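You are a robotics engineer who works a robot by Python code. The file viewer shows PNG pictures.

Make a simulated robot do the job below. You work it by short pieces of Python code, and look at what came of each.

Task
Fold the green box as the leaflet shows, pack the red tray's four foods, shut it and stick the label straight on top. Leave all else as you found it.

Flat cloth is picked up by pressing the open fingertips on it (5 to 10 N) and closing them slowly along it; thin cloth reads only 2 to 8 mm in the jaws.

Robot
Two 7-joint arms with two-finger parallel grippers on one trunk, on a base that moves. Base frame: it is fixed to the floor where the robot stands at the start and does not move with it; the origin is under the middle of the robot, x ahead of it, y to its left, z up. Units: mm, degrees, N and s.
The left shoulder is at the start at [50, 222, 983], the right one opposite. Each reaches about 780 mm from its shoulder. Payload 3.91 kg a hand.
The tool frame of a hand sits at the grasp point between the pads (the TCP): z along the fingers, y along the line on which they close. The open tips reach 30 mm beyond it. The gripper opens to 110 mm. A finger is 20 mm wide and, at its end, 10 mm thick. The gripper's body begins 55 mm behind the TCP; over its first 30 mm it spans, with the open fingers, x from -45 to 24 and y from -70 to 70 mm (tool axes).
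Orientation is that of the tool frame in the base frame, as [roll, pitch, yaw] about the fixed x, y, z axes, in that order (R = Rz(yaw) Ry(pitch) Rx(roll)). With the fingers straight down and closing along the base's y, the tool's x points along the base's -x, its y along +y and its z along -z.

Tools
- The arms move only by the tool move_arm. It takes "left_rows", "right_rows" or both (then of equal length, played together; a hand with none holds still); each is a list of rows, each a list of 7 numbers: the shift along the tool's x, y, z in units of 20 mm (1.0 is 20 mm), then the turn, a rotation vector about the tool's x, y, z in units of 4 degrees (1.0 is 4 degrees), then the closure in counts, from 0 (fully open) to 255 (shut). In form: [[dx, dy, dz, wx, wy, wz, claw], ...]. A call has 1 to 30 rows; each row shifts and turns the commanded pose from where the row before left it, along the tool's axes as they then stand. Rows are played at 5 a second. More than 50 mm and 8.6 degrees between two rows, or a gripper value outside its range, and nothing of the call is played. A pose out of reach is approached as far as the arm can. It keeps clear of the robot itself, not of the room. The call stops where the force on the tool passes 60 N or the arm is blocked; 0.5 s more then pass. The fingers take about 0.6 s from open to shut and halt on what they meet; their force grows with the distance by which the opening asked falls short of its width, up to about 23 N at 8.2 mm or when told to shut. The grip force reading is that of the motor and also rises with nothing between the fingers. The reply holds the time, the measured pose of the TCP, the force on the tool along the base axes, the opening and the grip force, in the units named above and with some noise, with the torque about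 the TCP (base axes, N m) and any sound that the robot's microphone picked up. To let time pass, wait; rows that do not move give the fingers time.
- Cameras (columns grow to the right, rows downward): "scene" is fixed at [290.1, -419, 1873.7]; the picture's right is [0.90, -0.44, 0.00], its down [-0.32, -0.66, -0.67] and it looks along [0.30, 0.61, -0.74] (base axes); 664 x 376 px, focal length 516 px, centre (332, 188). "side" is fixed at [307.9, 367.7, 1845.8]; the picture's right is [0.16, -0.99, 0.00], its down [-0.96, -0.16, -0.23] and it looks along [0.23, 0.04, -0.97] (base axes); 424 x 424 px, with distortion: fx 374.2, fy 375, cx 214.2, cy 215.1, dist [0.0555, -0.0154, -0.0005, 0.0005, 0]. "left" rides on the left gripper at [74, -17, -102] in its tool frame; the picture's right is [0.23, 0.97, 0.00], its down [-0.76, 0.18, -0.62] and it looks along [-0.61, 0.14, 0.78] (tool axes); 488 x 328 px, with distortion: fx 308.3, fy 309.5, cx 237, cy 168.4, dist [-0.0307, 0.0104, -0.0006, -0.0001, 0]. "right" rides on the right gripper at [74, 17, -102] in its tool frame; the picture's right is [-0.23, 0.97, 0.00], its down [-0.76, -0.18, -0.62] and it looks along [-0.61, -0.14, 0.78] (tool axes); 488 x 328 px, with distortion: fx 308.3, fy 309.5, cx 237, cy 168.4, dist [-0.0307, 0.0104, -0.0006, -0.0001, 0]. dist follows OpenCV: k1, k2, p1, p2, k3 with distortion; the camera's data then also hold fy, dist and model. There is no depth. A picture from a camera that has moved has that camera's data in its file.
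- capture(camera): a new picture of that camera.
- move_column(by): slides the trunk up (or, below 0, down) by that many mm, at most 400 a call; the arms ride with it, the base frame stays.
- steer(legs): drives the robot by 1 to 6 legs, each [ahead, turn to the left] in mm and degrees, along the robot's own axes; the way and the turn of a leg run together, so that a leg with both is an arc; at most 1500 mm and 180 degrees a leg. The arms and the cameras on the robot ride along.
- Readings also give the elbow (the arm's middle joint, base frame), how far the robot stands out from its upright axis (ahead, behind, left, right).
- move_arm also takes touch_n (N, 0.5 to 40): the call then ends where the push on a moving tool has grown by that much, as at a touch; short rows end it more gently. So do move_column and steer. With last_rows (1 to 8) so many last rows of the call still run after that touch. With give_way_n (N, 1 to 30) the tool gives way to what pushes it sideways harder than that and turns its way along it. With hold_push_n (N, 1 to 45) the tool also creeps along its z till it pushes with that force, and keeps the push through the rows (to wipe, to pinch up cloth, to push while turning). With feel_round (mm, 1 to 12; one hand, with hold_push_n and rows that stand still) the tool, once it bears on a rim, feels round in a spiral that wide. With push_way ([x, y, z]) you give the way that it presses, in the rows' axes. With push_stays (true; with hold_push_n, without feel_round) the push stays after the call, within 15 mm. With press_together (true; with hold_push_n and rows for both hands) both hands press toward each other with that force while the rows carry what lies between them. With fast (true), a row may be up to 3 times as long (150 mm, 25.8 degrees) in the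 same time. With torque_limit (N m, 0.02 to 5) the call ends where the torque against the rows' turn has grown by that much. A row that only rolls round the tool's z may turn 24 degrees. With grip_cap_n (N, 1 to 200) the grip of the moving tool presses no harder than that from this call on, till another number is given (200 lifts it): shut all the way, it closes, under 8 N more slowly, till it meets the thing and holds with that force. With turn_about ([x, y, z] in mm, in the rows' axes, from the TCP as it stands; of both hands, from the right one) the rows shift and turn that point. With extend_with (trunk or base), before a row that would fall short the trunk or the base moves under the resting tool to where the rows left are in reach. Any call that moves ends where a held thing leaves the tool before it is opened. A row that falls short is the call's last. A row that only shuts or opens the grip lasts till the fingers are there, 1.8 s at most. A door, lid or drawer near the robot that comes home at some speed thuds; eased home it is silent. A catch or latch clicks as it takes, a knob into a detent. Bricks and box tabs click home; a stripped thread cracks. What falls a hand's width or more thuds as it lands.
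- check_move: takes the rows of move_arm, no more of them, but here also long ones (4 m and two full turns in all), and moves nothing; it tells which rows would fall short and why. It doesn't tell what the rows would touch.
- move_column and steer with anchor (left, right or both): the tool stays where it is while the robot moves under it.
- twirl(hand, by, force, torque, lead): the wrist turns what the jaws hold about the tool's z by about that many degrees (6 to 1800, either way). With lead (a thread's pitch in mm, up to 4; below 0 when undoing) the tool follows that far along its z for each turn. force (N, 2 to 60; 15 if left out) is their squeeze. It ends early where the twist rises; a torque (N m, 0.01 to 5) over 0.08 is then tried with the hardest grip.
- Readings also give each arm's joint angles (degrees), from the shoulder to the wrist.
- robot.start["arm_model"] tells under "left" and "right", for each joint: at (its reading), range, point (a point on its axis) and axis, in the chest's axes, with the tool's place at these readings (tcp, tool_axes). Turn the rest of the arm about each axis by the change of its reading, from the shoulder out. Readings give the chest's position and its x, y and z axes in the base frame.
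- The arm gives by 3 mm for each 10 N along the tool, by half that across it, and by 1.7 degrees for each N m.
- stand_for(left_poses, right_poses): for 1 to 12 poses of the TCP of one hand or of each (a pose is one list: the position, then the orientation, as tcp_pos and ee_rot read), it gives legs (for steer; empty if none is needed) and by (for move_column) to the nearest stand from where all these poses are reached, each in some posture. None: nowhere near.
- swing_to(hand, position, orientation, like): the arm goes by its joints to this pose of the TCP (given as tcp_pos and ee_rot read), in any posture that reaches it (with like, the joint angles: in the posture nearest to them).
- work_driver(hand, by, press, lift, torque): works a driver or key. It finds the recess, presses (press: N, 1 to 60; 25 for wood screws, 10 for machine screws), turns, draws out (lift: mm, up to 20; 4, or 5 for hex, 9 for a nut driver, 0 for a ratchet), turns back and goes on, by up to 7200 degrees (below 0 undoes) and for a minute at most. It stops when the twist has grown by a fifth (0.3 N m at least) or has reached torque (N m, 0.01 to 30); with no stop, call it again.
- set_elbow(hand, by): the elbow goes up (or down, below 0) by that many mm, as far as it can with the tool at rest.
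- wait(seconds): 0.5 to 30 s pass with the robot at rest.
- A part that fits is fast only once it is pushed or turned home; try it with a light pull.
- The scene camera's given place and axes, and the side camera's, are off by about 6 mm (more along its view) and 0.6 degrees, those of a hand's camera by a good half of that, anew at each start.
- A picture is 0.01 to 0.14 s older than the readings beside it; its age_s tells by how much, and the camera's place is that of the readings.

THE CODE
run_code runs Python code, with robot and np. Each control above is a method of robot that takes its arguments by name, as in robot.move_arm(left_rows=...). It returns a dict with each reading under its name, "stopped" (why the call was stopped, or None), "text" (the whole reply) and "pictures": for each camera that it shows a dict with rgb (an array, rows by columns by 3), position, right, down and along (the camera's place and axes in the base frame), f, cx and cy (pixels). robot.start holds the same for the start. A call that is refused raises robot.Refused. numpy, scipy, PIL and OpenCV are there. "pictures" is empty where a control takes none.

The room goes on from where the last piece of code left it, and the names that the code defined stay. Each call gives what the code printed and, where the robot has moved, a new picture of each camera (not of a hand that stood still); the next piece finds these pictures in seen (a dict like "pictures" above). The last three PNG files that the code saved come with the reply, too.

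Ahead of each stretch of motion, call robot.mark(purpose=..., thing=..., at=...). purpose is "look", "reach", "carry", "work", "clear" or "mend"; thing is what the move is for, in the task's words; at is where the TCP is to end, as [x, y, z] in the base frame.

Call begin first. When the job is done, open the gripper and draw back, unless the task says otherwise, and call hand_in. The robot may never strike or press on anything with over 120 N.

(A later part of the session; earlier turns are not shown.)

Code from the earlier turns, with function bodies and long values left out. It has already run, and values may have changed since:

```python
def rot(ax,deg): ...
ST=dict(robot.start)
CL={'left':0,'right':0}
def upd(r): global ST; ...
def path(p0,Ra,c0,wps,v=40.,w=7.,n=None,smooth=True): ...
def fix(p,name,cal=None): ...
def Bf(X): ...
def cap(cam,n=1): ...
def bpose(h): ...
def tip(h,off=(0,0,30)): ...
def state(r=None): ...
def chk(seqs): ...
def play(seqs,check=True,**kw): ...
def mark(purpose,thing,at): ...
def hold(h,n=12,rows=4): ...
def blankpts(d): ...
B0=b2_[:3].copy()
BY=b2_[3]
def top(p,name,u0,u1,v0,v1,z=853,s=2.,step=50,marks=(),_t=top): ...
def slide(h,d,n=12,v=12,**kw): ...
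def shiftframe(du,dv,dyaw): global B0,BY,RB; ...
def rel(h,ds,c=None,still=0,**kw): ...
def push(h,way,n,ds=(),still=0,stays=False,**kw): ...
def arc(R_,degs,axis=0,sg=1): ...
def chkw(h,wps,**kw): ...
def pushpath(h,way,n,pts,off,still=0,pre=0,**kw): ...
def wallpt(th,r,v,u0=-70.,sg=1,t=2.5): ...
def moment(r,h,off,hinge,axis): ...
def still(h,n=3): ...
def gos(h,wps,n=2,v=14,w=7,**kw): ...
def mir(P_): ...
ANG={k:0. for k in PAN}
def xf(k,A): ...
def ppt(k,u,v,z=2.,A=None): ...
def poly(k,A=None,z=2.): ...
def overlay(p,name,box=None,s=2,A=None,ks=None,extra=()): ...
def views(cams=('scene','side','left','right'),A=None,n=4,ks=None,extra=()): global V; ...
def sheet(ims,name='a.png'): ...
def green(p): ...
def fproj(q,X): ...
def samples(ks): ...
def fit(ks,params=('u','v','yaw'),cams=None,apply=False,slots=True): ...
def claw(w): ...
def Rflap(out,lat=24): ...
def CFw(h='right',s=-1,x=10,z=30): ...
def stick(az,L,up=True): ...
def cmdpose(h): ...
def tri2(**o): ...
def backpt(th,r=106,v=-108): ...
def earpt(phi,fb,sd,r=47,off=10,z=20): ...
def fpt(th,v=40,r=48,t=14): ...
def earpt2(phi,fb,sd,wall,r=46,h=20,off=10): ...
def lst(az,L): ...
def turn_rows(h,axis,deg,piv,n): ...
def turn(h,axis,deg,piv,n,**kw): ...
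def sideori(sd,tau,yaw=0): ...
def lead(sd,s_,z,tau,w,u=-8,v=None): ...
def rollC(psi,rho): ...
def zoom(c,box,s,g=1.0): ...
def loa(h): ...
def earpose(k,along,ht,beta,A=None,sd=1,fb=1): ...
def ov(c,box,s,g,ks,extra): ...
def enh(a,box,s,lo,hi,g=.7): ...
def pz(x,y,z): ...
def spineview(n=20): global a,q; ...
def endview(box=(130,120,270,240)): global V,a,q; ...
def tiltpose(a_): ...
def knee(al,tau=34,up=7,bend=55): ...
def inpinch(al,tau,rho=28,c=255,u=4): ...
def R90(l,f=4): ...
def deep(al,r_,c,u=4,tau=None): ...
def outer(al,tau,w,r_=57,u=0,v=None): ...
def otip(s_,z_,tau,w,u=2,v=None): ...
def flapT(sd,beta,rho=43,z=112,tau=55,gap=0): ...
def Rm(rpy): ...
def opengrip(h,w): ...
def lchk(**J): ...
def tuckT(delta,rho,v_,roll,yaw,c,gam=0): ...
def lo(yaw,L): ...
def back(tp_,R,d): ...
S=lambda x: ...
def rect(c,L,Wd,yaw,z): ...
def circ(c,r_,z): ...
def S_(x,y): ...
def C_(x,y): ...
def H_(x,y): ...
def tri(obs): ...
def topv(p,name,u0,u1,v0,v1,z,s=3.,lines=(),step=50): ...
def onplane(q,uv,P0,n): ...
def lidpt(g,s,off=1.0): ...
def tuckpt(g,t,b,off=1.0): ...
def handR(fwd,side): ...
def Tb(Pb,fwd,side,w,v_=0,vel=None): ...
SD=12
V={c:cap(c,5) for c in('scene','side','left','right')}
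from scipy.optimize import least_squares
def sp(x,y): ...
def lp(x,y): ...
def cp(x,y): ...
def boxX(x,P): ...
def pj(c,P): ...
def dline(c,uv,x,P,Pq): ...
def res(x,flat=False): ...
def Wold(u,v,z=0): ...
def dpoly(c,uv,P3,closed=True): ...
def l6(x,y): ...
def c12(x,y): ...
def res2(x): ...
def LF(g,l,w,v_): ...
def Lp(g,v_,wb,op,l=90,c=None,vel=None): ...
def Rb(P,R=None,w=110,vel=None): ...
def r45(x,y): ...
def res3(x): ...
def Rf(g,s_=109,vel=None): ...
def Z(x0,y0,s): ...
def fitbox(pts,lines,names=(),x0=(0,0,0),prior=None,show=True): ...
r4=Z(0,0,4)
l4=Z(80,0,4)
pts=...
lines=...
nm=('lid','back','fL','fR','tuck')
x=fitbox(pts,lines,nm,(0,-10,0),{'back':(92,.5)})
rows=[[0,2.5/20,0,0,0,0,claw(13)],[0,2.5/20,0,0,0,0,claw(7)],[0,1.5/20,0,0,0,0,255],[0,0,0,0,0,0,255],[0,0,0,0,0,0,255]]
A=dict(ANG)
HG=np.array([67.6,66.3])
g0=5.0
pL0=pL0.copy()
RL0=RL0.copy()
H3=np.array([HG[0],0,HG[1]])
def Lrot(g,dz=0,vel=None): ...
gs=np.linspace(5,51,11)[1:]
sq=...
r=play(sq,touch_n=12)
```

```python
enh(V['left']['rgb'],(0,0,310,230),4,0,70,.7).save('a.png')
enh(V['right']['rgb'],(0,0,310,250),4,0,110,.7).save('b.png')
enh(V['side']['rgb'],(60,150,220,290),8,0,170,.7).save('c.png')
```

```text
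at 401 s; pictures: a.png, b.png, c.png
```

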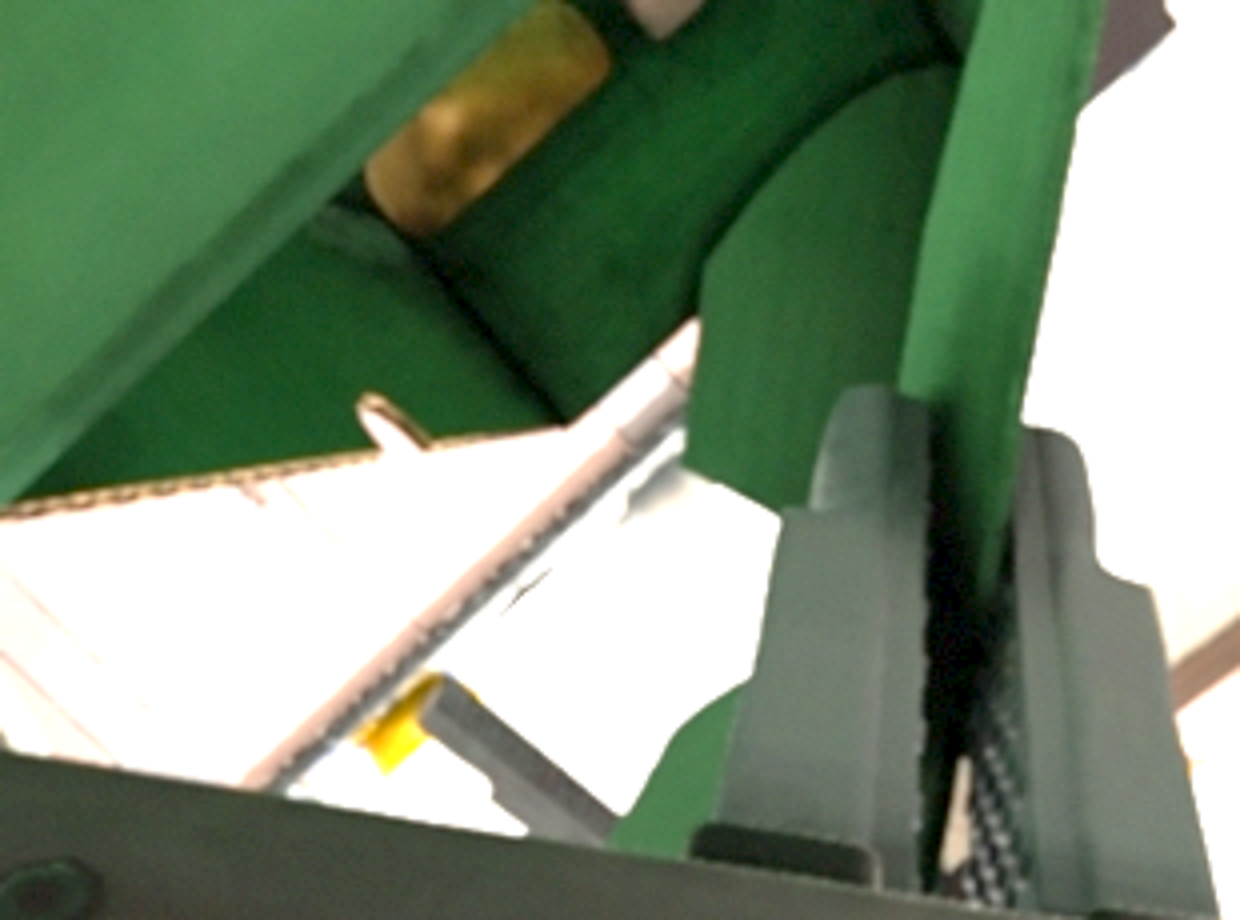

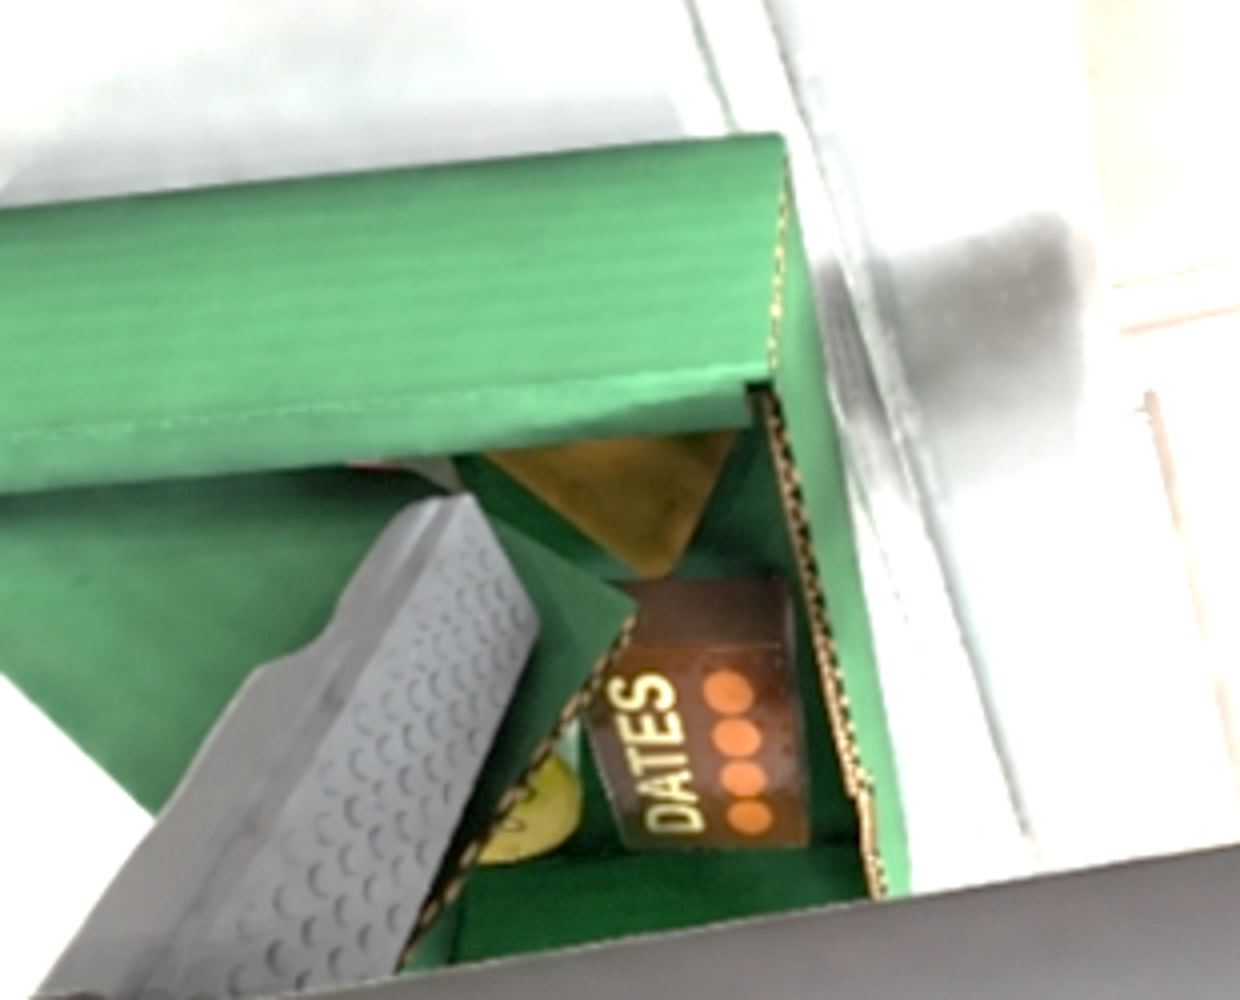

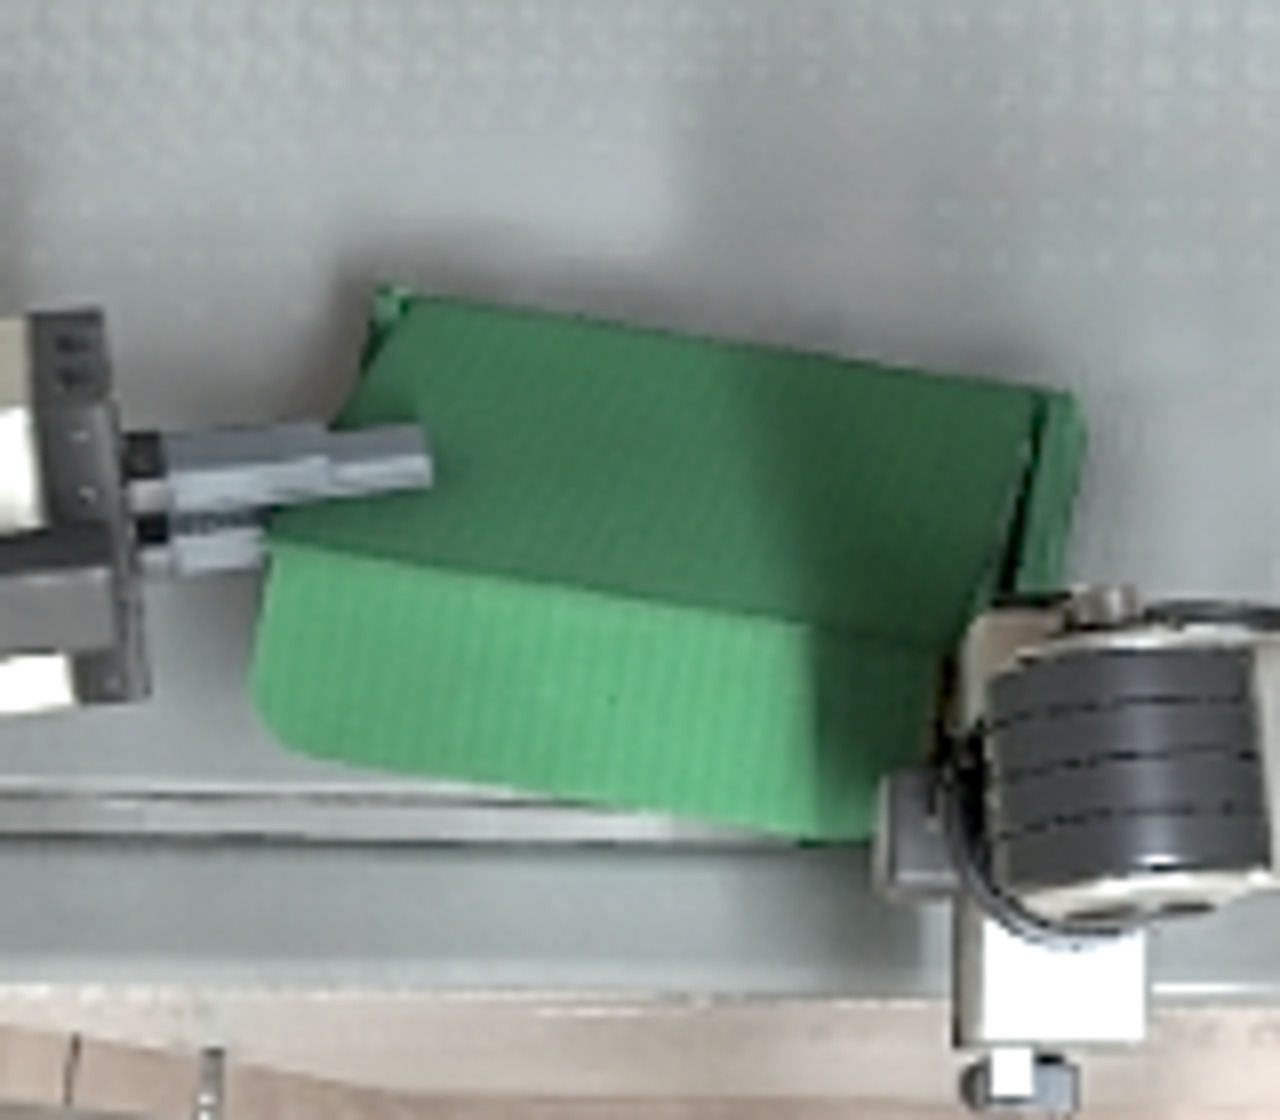

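```python
Q={c:fix(V[c],c) for c in V}
def fit6(pts,lines,names=(),prior=None,flat=0.):
    def res(x):
        A=dict(ANG);A.update(zip(names,x[6:]));X=x[:6];r=[]
        for c,uv,fn,w in pts: r+=list((pj(c,boxX(X,fn(A) if callable(fn) else fn))[0]-uv)*w)
        for c,uv,fn,w in lines: r.append(dpoly(c,np.array(uv,float),boxX(X,fn(A) if callable(fn) else fn),False)*w)
        for k,(m,w) in (prior or {}).items(): r.append((A[k]-m)*w)
        r+=[x[2]*flat,x[4]*flat*2,x[5]*flat*2]
        return np.array(r)
    s=least_squares(res,[0]*6+[ANG[k] for k in names]);print(s.x.round(1),'rms %.2f'%np.sqrt((s.fun**2).mean()),s.fun.round(1));return s.x
l4=Z(0,0,4)
FT=[(-70,112,66.3),(-70,-112,66.3)]
pts=[('right',r4(770,365),(-70,-114.2,66.5),.5),('right',r4(783,133),(-70,-114.2,1),.5),('left',l4(565,428),(-69,-106.5,66.5),.5),('side',sp(378,287),(70,114.2,66.5),1),('side',sp(1078,393),(70,-114.2,66.5),1),
 ('right',r4(638,603),lambda A:poly('fR',A)[-2],.5),('left',l4(683,465),lambda A:poly('fR',A)[-2],.5),('side',sp(262,538),lambda A:poly('lid',A)[2],1)]
lines=[('right',r4(5,210),[(-70,-114.2,1),(70,-114.2,1)],.5),('right',r4(5,492),[(-70,-106.5,68.5),(70,-106.5,68.5)],.5),('right',r4(880,895),FT,.5),('right',r4(912,890),[(-71,112,1),(-71,-112,1)],.5),
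 ('left',l4(10,513),FT,.5),('left',l4(350,458),FT,.5),('left',l4(10,505),[(-70,106.5,68.5),(70,106.5,68.5)],.4),('left',l4(530,5),[(-70,106.5,68.5),(70,106.5,68.5)],.4),
 ('left',l4(1105,10),lambda A:poly('lid',A)[1:3]+[.7,1.2,.9],.4),('left',l4(1025,400),lambda A:poly('lid',A)[1:3]+[.7,1.2,.9],.4),
 ('right',r4(5,672),lambda A:poly('lid',A)[[3,0]]+[.7,-1.2,.9],.4),('right',r4(155,815),lambda A:poly('lid',A)[[3,0]]+[.7,-1.2,.9],.4),
 ('side',sp(350,763),lambda A:poly('tuck',A)[4:6],1),('side',sp(780,835),lambda A:poly('tuck',A)[4:6],1),('side',sp(800,622),lambda A:poly('tuck',A)[:2],1),('side',sp(700,340),lambda A:poly('lid',A)[:2]+[1,0,1],1)]
nm=('lid','back','fR','tuck')
x=fit6(pts,lines,nm,{'back':(92,.3)},0);x=fit6(pts,lines,nm,{'back':(92,.3)},5)
```

```text
[ 4.4  1.  -1.7  3.3 -0.3 -0.1 48.2 91.6 94.5 45.7] rms 0.48 [-0.5  0.4  0.1 -0.3 -0.3 -0.1  1.1 -0.1 -0.7 -0.2  0.4 -0.1 -0.3 -0.1 -0.2  0.6 -0.   0.3 -0.7 -1.4  0.7 -0.1 -0.2 -0.4 -0.3  0.7 -0.1  0.   0.4  1.   0.6
 -0.5 -0.1 -0.  -0.  -0. ]
[ 4.8  0.9 -0.4  3.1 -0.1 -0.1 48.5 92.1 94.4 45.1] rms 0.85 [-0.8  1.4  0.   0.3  0.3  0.4  1.2 -0.6 -0.6 -0.4  0.8 -0.2 -0.5  0.  -0.2  0.7  0.1  0.8 -0.1 -1.  -0.4 -0.9 -2.1 -2.1  0.4  1.   0.1 -0.1  0.2  0.6  0.9
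 -0.6  0.  -1.8 -0.6 -1.1]
at 401 s; pictures: none, as the robot has not moved
```

```python
shiftframe(4.6,1.0,3.2);ANG.update(lid=48.3,back=91.8,fR=94,tuck=46);HG=np.array([68.,66.3]);H3=np.array([HG[0],0,HG[1]])
state();print(BY,B0)
g0=50.;pL0,RL0=[x.copy() for x in cmdpose('left')];Rr=bpose('right')[1].copy()
DU,DV,DY=68.,5.,8.5
def mv(w,k):
    Rz=rot([0,0,1],DY*k);return (Rz@w[0]+np.array([DU,DV,0])*k,Rz@w[1])+tuple(w[2:])
sm=lambda t:(lambda t:t*t*(3-2*t))(np.clip(t,0,1))
N=14
lseq=[mv(Lrot(50+10*sm(i/4))[:3],sm((i-3)/9)) for i in range(1,N+1)]
pad=tip('right')-Rr[:,1]*55;print(pad)
hov=lidpt(60,92,1)+[0,20]
rw=[Rb(pad+[0,-16,8],vel=12),Rb(pad+[10,-22,62],vel=30),mv(Tb((-8,168),-4,SD,90,-75),.45),mv(Tb((-10,162),-6,SD,80,15),1),mv(Tb(hov,-6,SD,80,40,vel=16),1)]
rseq=path(*cmdpose('right'),CL['right'],rw,40,7,n=N)
print(len(rseq))
for i,(a,b) in enumerate(zip(lseq,rseq)):
    k=sm((i+1-3)/9);Rz=rot([0,0,1],DY*k);t=b[0]+b[1][:,2]*30;w_=110*(1-b[2]/255)
    print(i,[(Rz.T@(t+sg*b[1][:,1]*w_/2-np.array([DU,DV,0])*k)).round(0).tolist() for sg in(-1,1)])
sq={'left':lseq,'right':rseq};print(chk(sq) if len(rseq)==N else '')
```

```text
left tip=[ -3.2  68.8 120.3] z=[0.33, -0.9, -0.29] y=[0.62, -0.03, 0.79] F=[1.2 0.2 3. ] w=7.3 g=10.6 q=[32, 42, -34, 93, 117, -65, -126]
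 right tip=[ -93.1 -119.7   93.6] z=[-0.03, 0.21, -0.98] y=[-0.99, -0.17, -0.0] F=[-0.2 -0.1 -0.4] w=109.8 g=0.0 q=[69, 38, -74, 130, 78, -90, 6]
0.008389310233525293 [488.2 572.3 853.2]
[ -38.9 -110.5   93.7]
14
0 [[-39.0, -120.0, 96.0], [-147.0, -139.0, 96.0]]
1 [[-39.0, -127.0, 102.0], [-147.0, -145.0, 102.0]]
2 [[-37.0, -130.0, 123.0], [-145.0, -149.0, 123.0]]
3 [[-34.0, -132.0, 150.0], [-143.0, -150.0, 150.0]]
4 [[-34.0, -129.0, 160.0], [-140.0, -143.0, 161.0]]
5 [[-27.0, -111.0, 166.0], [-127.0, -119.0, 169.0]]
6 [[-18.0, -84.0, 169.0], [-112.0, -87.0, 175.0]]
7 [[-14.0, -59.0, 170.0], [-103.0, -57.0, 176.0]]
8 [[-10.0, -26.0, 168.0], [-96.0, -25.0, 176.0]]
9 [[-6.0, 5.0, 166.0], [-88.0, 6.0, 174.0]]
10 [[-7.0, 25.0, 163.0], [-87.0, 25.0, 172.0]]
11 [[-8.0, 37.0, 157.0], [-88.0, 37.0, 166.0]]
12 [[-8.0, 45.0, 147.0], [-88.0, 45.0, 156.0]]
13 [[-11.0, 49.0, 135.0], [-91.0, 49.0, 143.0]]
every row is in reach
at 401 s; pictures: scene, side
```

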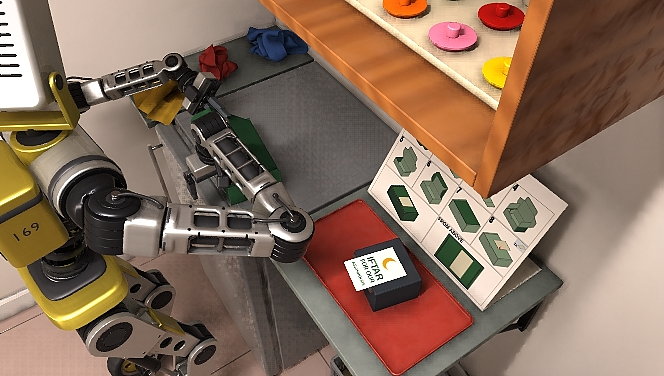

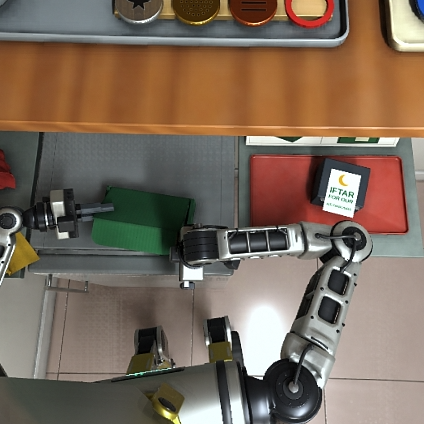

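```python
rw[-2]=mv(Tb((-10,162),-6,SD,80,10),1);rw[-1]=mv(Tb(hov,-6,SD,80,32,vel=16),1)
rseq=path(*cmdpose('right'),CL['right'],rw,40,7,n=N);assert len(rseq)==N
mark('mend','green box',lseq[-1][0])
r=play({'left':lseq,'right':rseq},grip_cap_n=18)
shiftframe(DU,DV,DY);ANG['lid']=58.3;state(r)
views()
```

```text
t=404.6 left joints allow a turn about the tool's z of: [40.0, -330.0] | right joints allow a turn about the tool's z of: [190.0, -150.0]
 left tip=[-11.2  68.5 107. ] z=[0.37, -0.9, -0.23] y=[0.47, -0.03, 0.88] F=[-1.  -0.1  3. ] w=7.4 g=19.1 q=[31, 37, -33, 89, 113, -55, -135]
 right tip=[-50.6  41.5 139. ] z=[-0.1, 0.21, -0.97] y=[-0.99, -0.0, 0.1] F=[-0.1  0.6  0.7] w=79.9 g=0.0 q=[81, 8, -73, 76, 86, -92, -14]
at 405 s; pictures: scene, right, left, side, a.png
```

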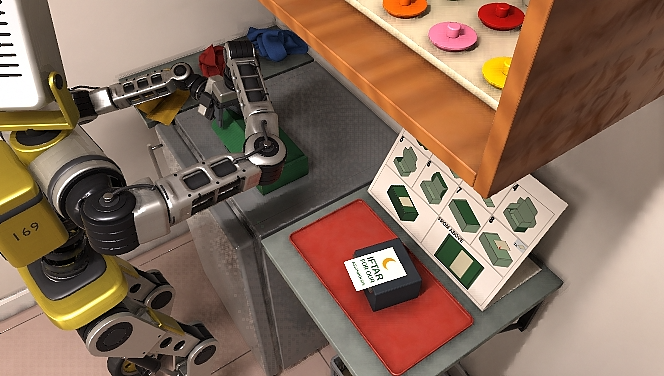

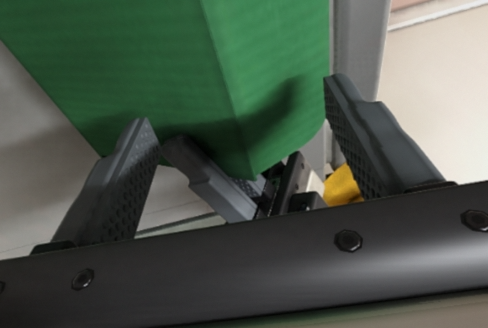

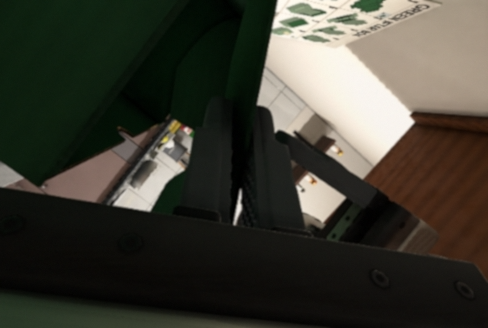

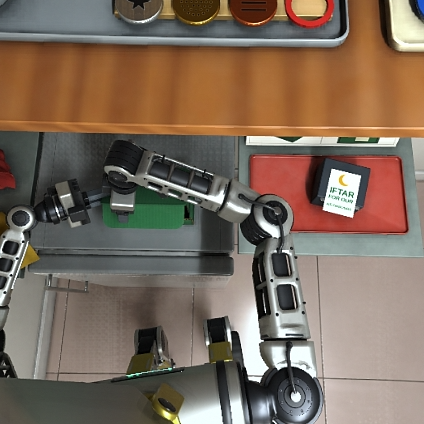

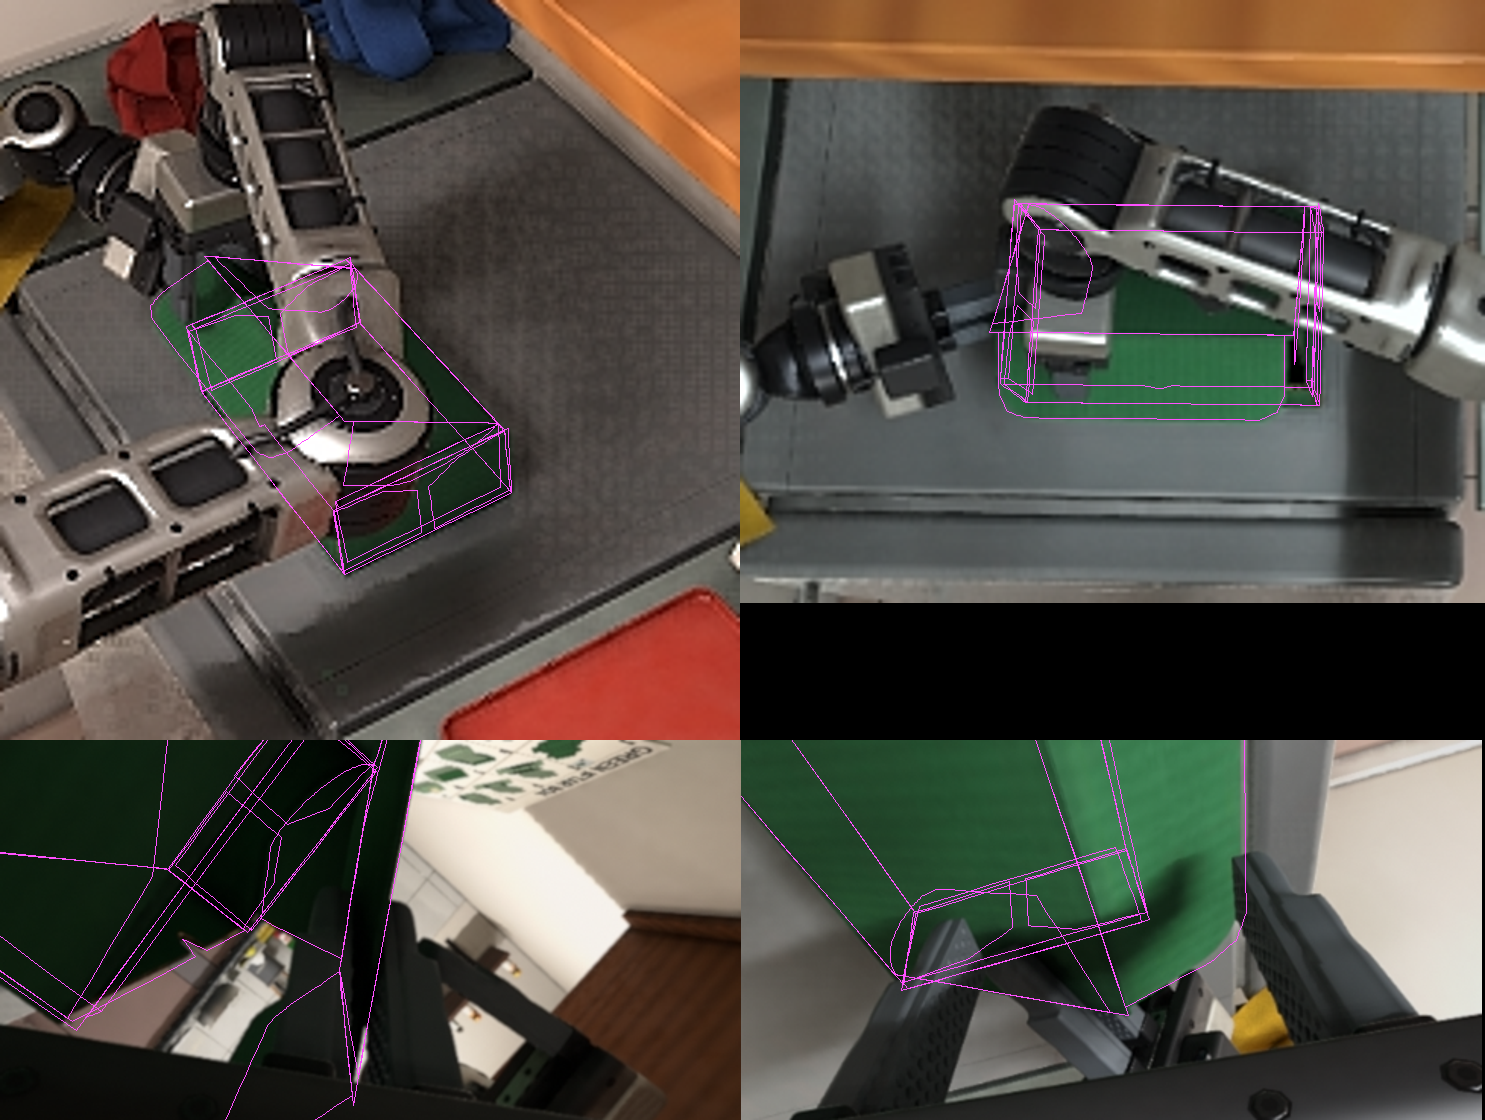

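```python
def Tc(g,t,b,w=80,hov=4.,v_=32,vel=None):
    Pf=tuckpt(g,t,b,1.3)
    ss=np.linspace(10,130,1201);P=np.array([lidpt(g,s_,1.3+hov) for s_ in ss]);i=np.argmin(abs(np.linalg.norm(P-Pf,axis=1)-w)+(P[:,0]<Pf[0])*999)
    d=P[i]-Pf;fwd=np.degrees(np.arctan2(d[1],d[0]))
    return Tb(Pf+d/np.linalg.norm(d)*w,fwd,SD,w,v_,vel),fwd,ss[i],Pf
seq=[]
for t in(34,44,54,64,74,83,91,98,103,106):
    w_,fwd,s_,Pf=Tc(60,t,41);seq.append(w_[:3]);print(t,round(fwd,1),s_,Pf)
sq={'right':seq+[seq[-1]]};print(chk(sq))
mark('work','green box lid tuck',seq[-1][0])
r=play(sq,grip_cap_n=200);state(r)
ANG['tuck']=106
views()
```

```text
34 -10.2 94.2 [-89.6 132.1]
44 -5.8 92.10000000000001 [-88.8 125. ]
54 -1.9 89.30000000000001 [-86.6 118.2]
64 1.3 85.5 [-83.4 111.8]
74 3.7 80.7 [-79.  106.1]
83 4.9 75.4 [-74.4 101.7]
91 5.4 70.1 [-69.7  98.4]
98 5.2 64.9 [-65.2  96.1]
103 4.7 61.0 [-61.9  94.8]
106 4.3 58.6 [-59.8  94.2]
every row is in reach
t=406.8 right joints allow a turn about the tool's z of: [190.0, -150.0]
 left tip=[-10.6  68.7 107.2] z=[0.38, -0.9, -0.23] y=[0.47, -0.03, 0.88] F=[2.7 0.3 0.5] w=7.4 g=18.9 q=[30, 36, -33, 89, 113, -55, -135]
 right tip=[-19.9  40.6 100.5] z=[0.07, 0.21, -0.97] y=[-1.0, -0.01, -0.07] F=[-4.  -1.2  1.7] w=80.6 g=2.6 q=[79, 9, -79, 78, 77, -84, -15]
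at 407 s; pictures: scene, right, side, a.png
```

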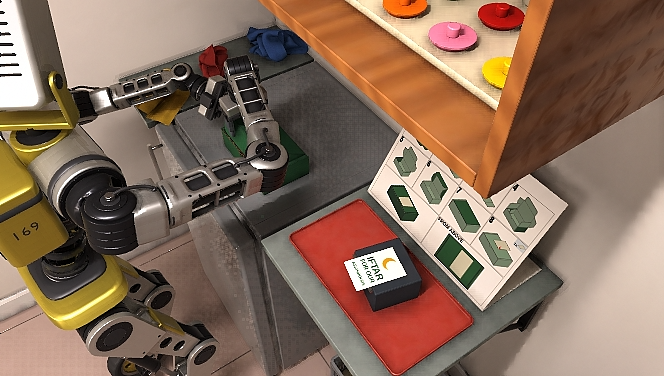

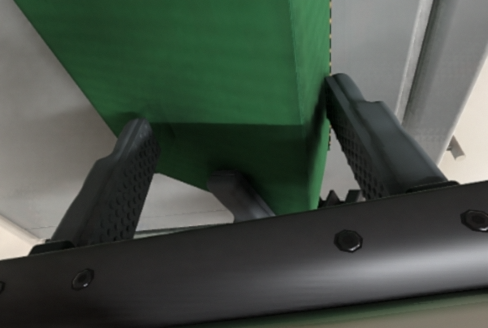

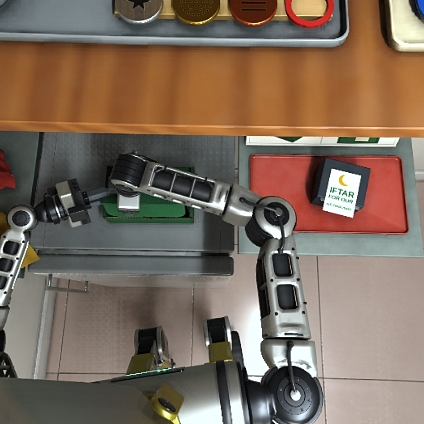

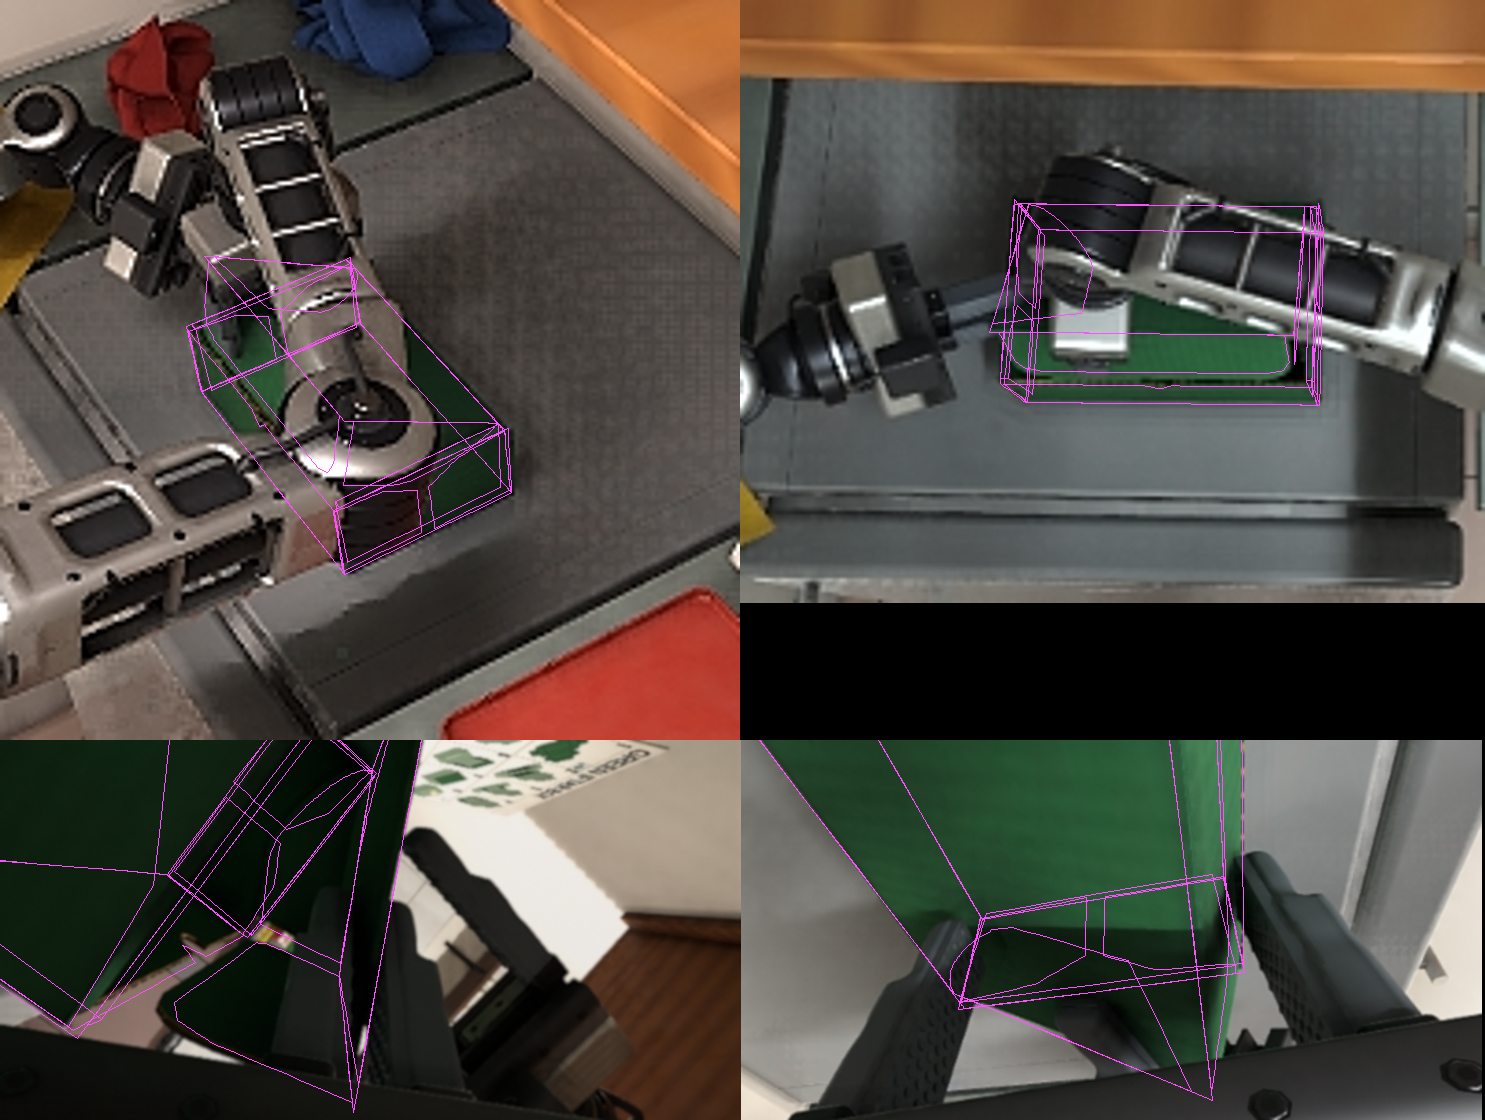

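```python
enh(V['left']['rgb'],(20,90,260,230),5,0,80,.7).save('a.png')
enh(V['side']['rgb'],(90,170,210,240),10,0,150,.7).save('b.png')
enh(V['right']['rgb'],(240,0,400,220),4.5,0,130,.7).save('c.png')
```

```text
at 407 s; pictures: a.png, b.png, c.png
```

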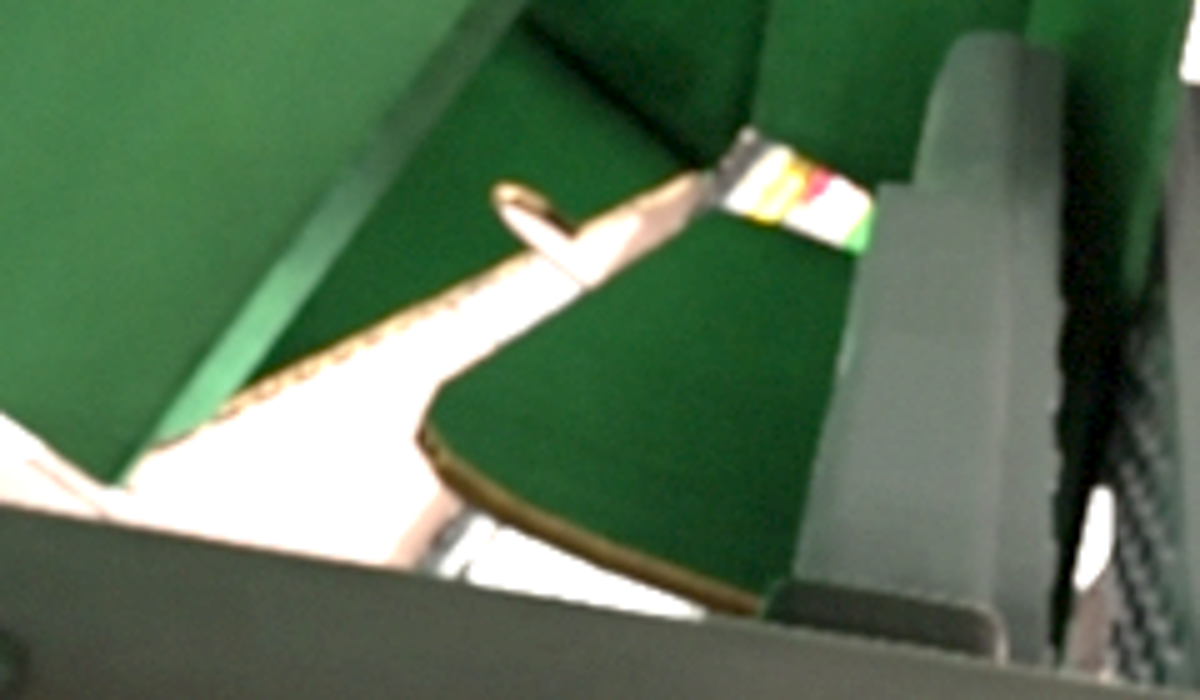

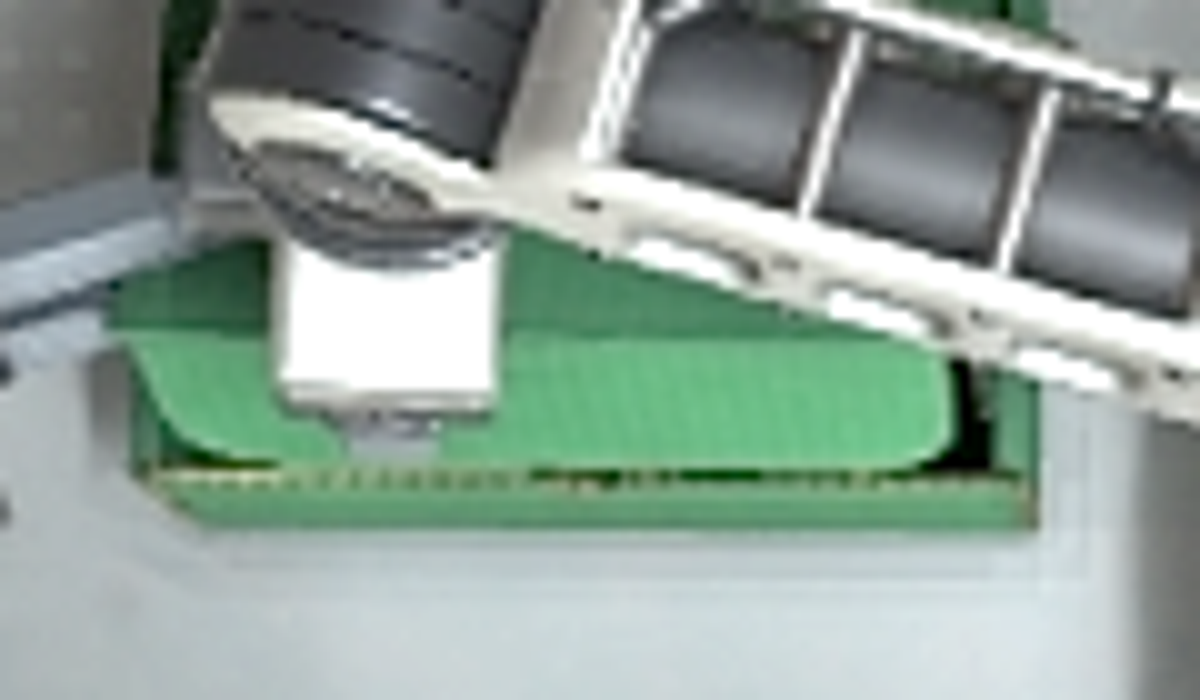

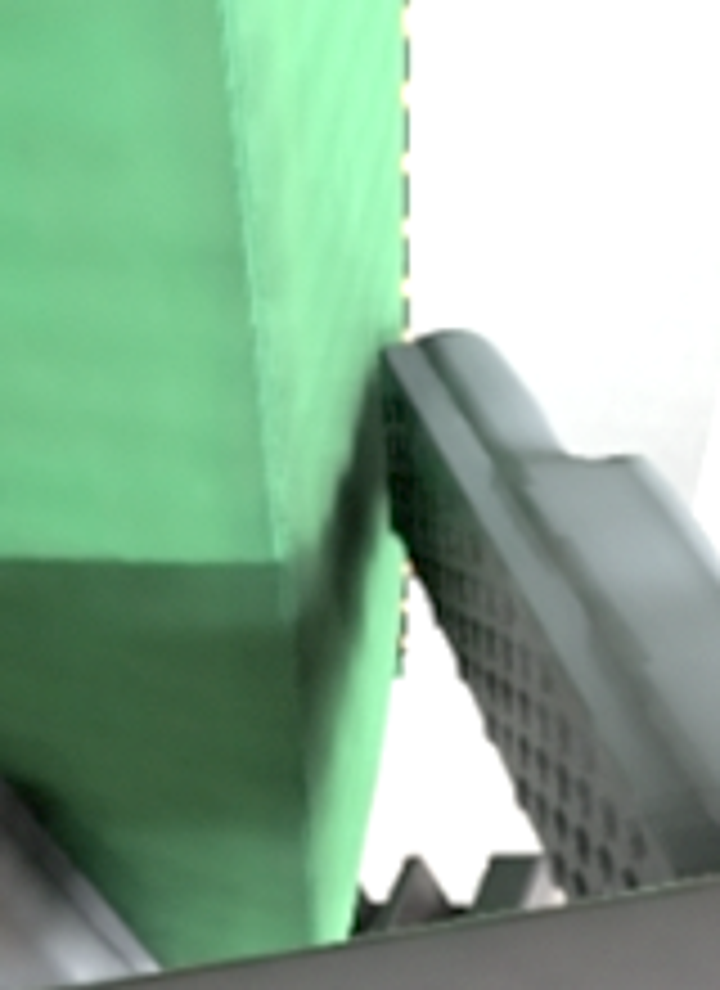

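```python
Q={c:fix(V[c],c) for c in V}
l5=Z(20,90,5);s10=Z(90,170,10);r45=Z(240,0,4.5)
def tk(A,i,j): return poly('tuck',A)[i:j]
pts=[('left',l5(700,175),(-69,-106.5,66.5),.5),('left',l5(115,482),(-70,114.2,66.5),.4),('side',s10(1040,530),(-71,-114.2,1),1),('side',s10(140,478),(-70,113,66.3),1),('left',l5(748,128),lambda A:poly('fR',A)[-2],.3)]
lines=[('left',l5(250,400),FT,.5),('left',l5(500,272),FT,.5),('left',l5(520,10),[(-70,106.5,68.5),(70,106.5,68.5)],.3),('left',l5(5,415),[(-70,114.2,1),(-70,114.2,66.5)],.3),
 ('side',s10(400,478),FT,1),('side',s10(900,482),FT,1),('side',s10(400,530),[(-71,112,1),(-71,-112,1)],1),
 ('right',r45(405,20),FT,.7),('right',r45(405,640),FT,.7),
 ('left',l5(480,358),lambda A:tk(A,4,6),.5),('left',l5(680,235),lambda A:tk(A,4,6),.5),('left',l5(700,592),lambda A:tk(A,1,3),.3),
 ('right',r45(400,20),lambda A:tk(A,4,6)+[-1,0,0],.7),('right',r45(398,300),lambda A:tk(A,4,6)+[-1,0,0],.7),
 ('right',r45(218,10),lambda A:tk(A,0,2)+[-.5,0,1],.5),('right',r45(280,560),lambda A:tk(A,0,2)+[-.5,0,1],.5),('side',s10(700,337),lambda A:tk(A,0,2),1),('side',s10(800,470),lambda A:tk(A,4,6),1),
 ('right',(14,0),lambda A:poly('lid',A)[:2]+[.7,0,1],.5),('right',(110,128),lambda A:poly('lid',A)[:2]+[.7,0,1],.5)]
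nm=('lid','back','tuck')
x=fit6(pts,lines,nm,{'back':(92,.3)},0);x=fit6(pts,lines,nm,{'back':(92,.3)},2)
A=dict(ANG);A.update(zip(nm,x[6:]));print(poly('tuck',A)[[0,5]].round(1),poly('lid',A)[0])
```

```text
[  0.5  -2.2  -3.    0.3   0.    0.   60.1  91.6 100.7] rms 0.67 [-0.3  0.4 -0.8  0.1  0.6  1.4  1.   0.7 -0.6  0.1 -0.6 -0.7 -0.1  0.1 -0.8 -0.6 -1.1  1.8  0.1 -0.5  0.1  0.4  0.7 -0.4 -0.1 -0.1  1.5 -0.3 -0.6  0.3 -0.1
 -0.   0.   0. ]
[  0.9  -1.7  -1.5   0.2  -0.1  -0.3  60.2  91.7 100.8] rms 0.98 [ 0.4  1.  -0.2  0.6  0.3  1.2  0.6  0.5 -0.3  0.4 -1.4 -1.6 -0.8  0.1 -0.6 -0.5 -0.9  1.9  0.4 -0.9 -0.5  0.7  0.8 -0.2  0.5  0.2  1.5 -0.2 -1.9 -0.5 -0.1
 -3.  -0.3 -1.1]
[[-50.9 -97.  129.6]
 [-68.  -80.   74.2]] [  68.1 -103.    66.3]
at 407 s; pictures: none, as the robot has not moved
```

```python
shiftframe(.7,-1.5,.2);HG=np.array([68.,64.]);H3=np.array([HG[0],0,HG[1]])
def hrot(p,R,d):
    Ry=rot([0,1,0],-d);return H3+Ry@(p-H3),Ry@R
pl,Rl=cmdpose('left');pr,Rr=cmdpose('right')
pr2=pr+[6,0,-1]
sq={'left':[(pl,Rl,255),(pl,Rl,255)]+[(*hrot(pl,Rl,d),255) for d in(1,2.5,4,5.5,7)],
    'right':[((pr+pr2)/2,Rr,CL['right']),(pr2,Rr,CL['right'])]+[(*hrot(pr2,Rr,d),CL['right']) for d in(1,2.5,4,5.5,7)]}
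print(chk(sq))
mark('work','green box lid tuck',sq['right'][-1][0])
r=play(sq);state(r)
V={c:cap(c,4) for c in('side','left','right')}
enh(V['left']['rgb'],(20,60,260,230),5,0,80,.7).save('a.png')
enh(V['side']['rgb'],(90,170,210,240),10,0,150,.7).save('b.png')
enh(V['right']['rgb'],(240,0,400,220),4.5,0,130,.7).save('c.png')
```

```text
every row is in reach
t=408.7 left joints allow a turn about the tool's z of: [30.0, -340.0] | right joints allow a turn about the tool's z of: [220.0, -160.0]
 left tip=[-13.8  69.1  95.6] z=[0.41, -0.89, -0.18] y=[0.36, -0.03, 0.93] F=[ 4.3  0.9 -0.3] w=7.3 g=19.0 q=[26, 35, -30, 89, 114, -53, -145]
 right tip=[-18.4  43.1  88.1] z=[0.19, 0.21, -0.96] y=[-0.98, -0.0, -0.19] F=[-4.2 -1.7  2.3] w=80.6 g=1.8 q=[78, 10, -82, 84, 69, -81, -11]
at 409 s; pictures: scene, right, left, side, a.png, b.png, c.png
```

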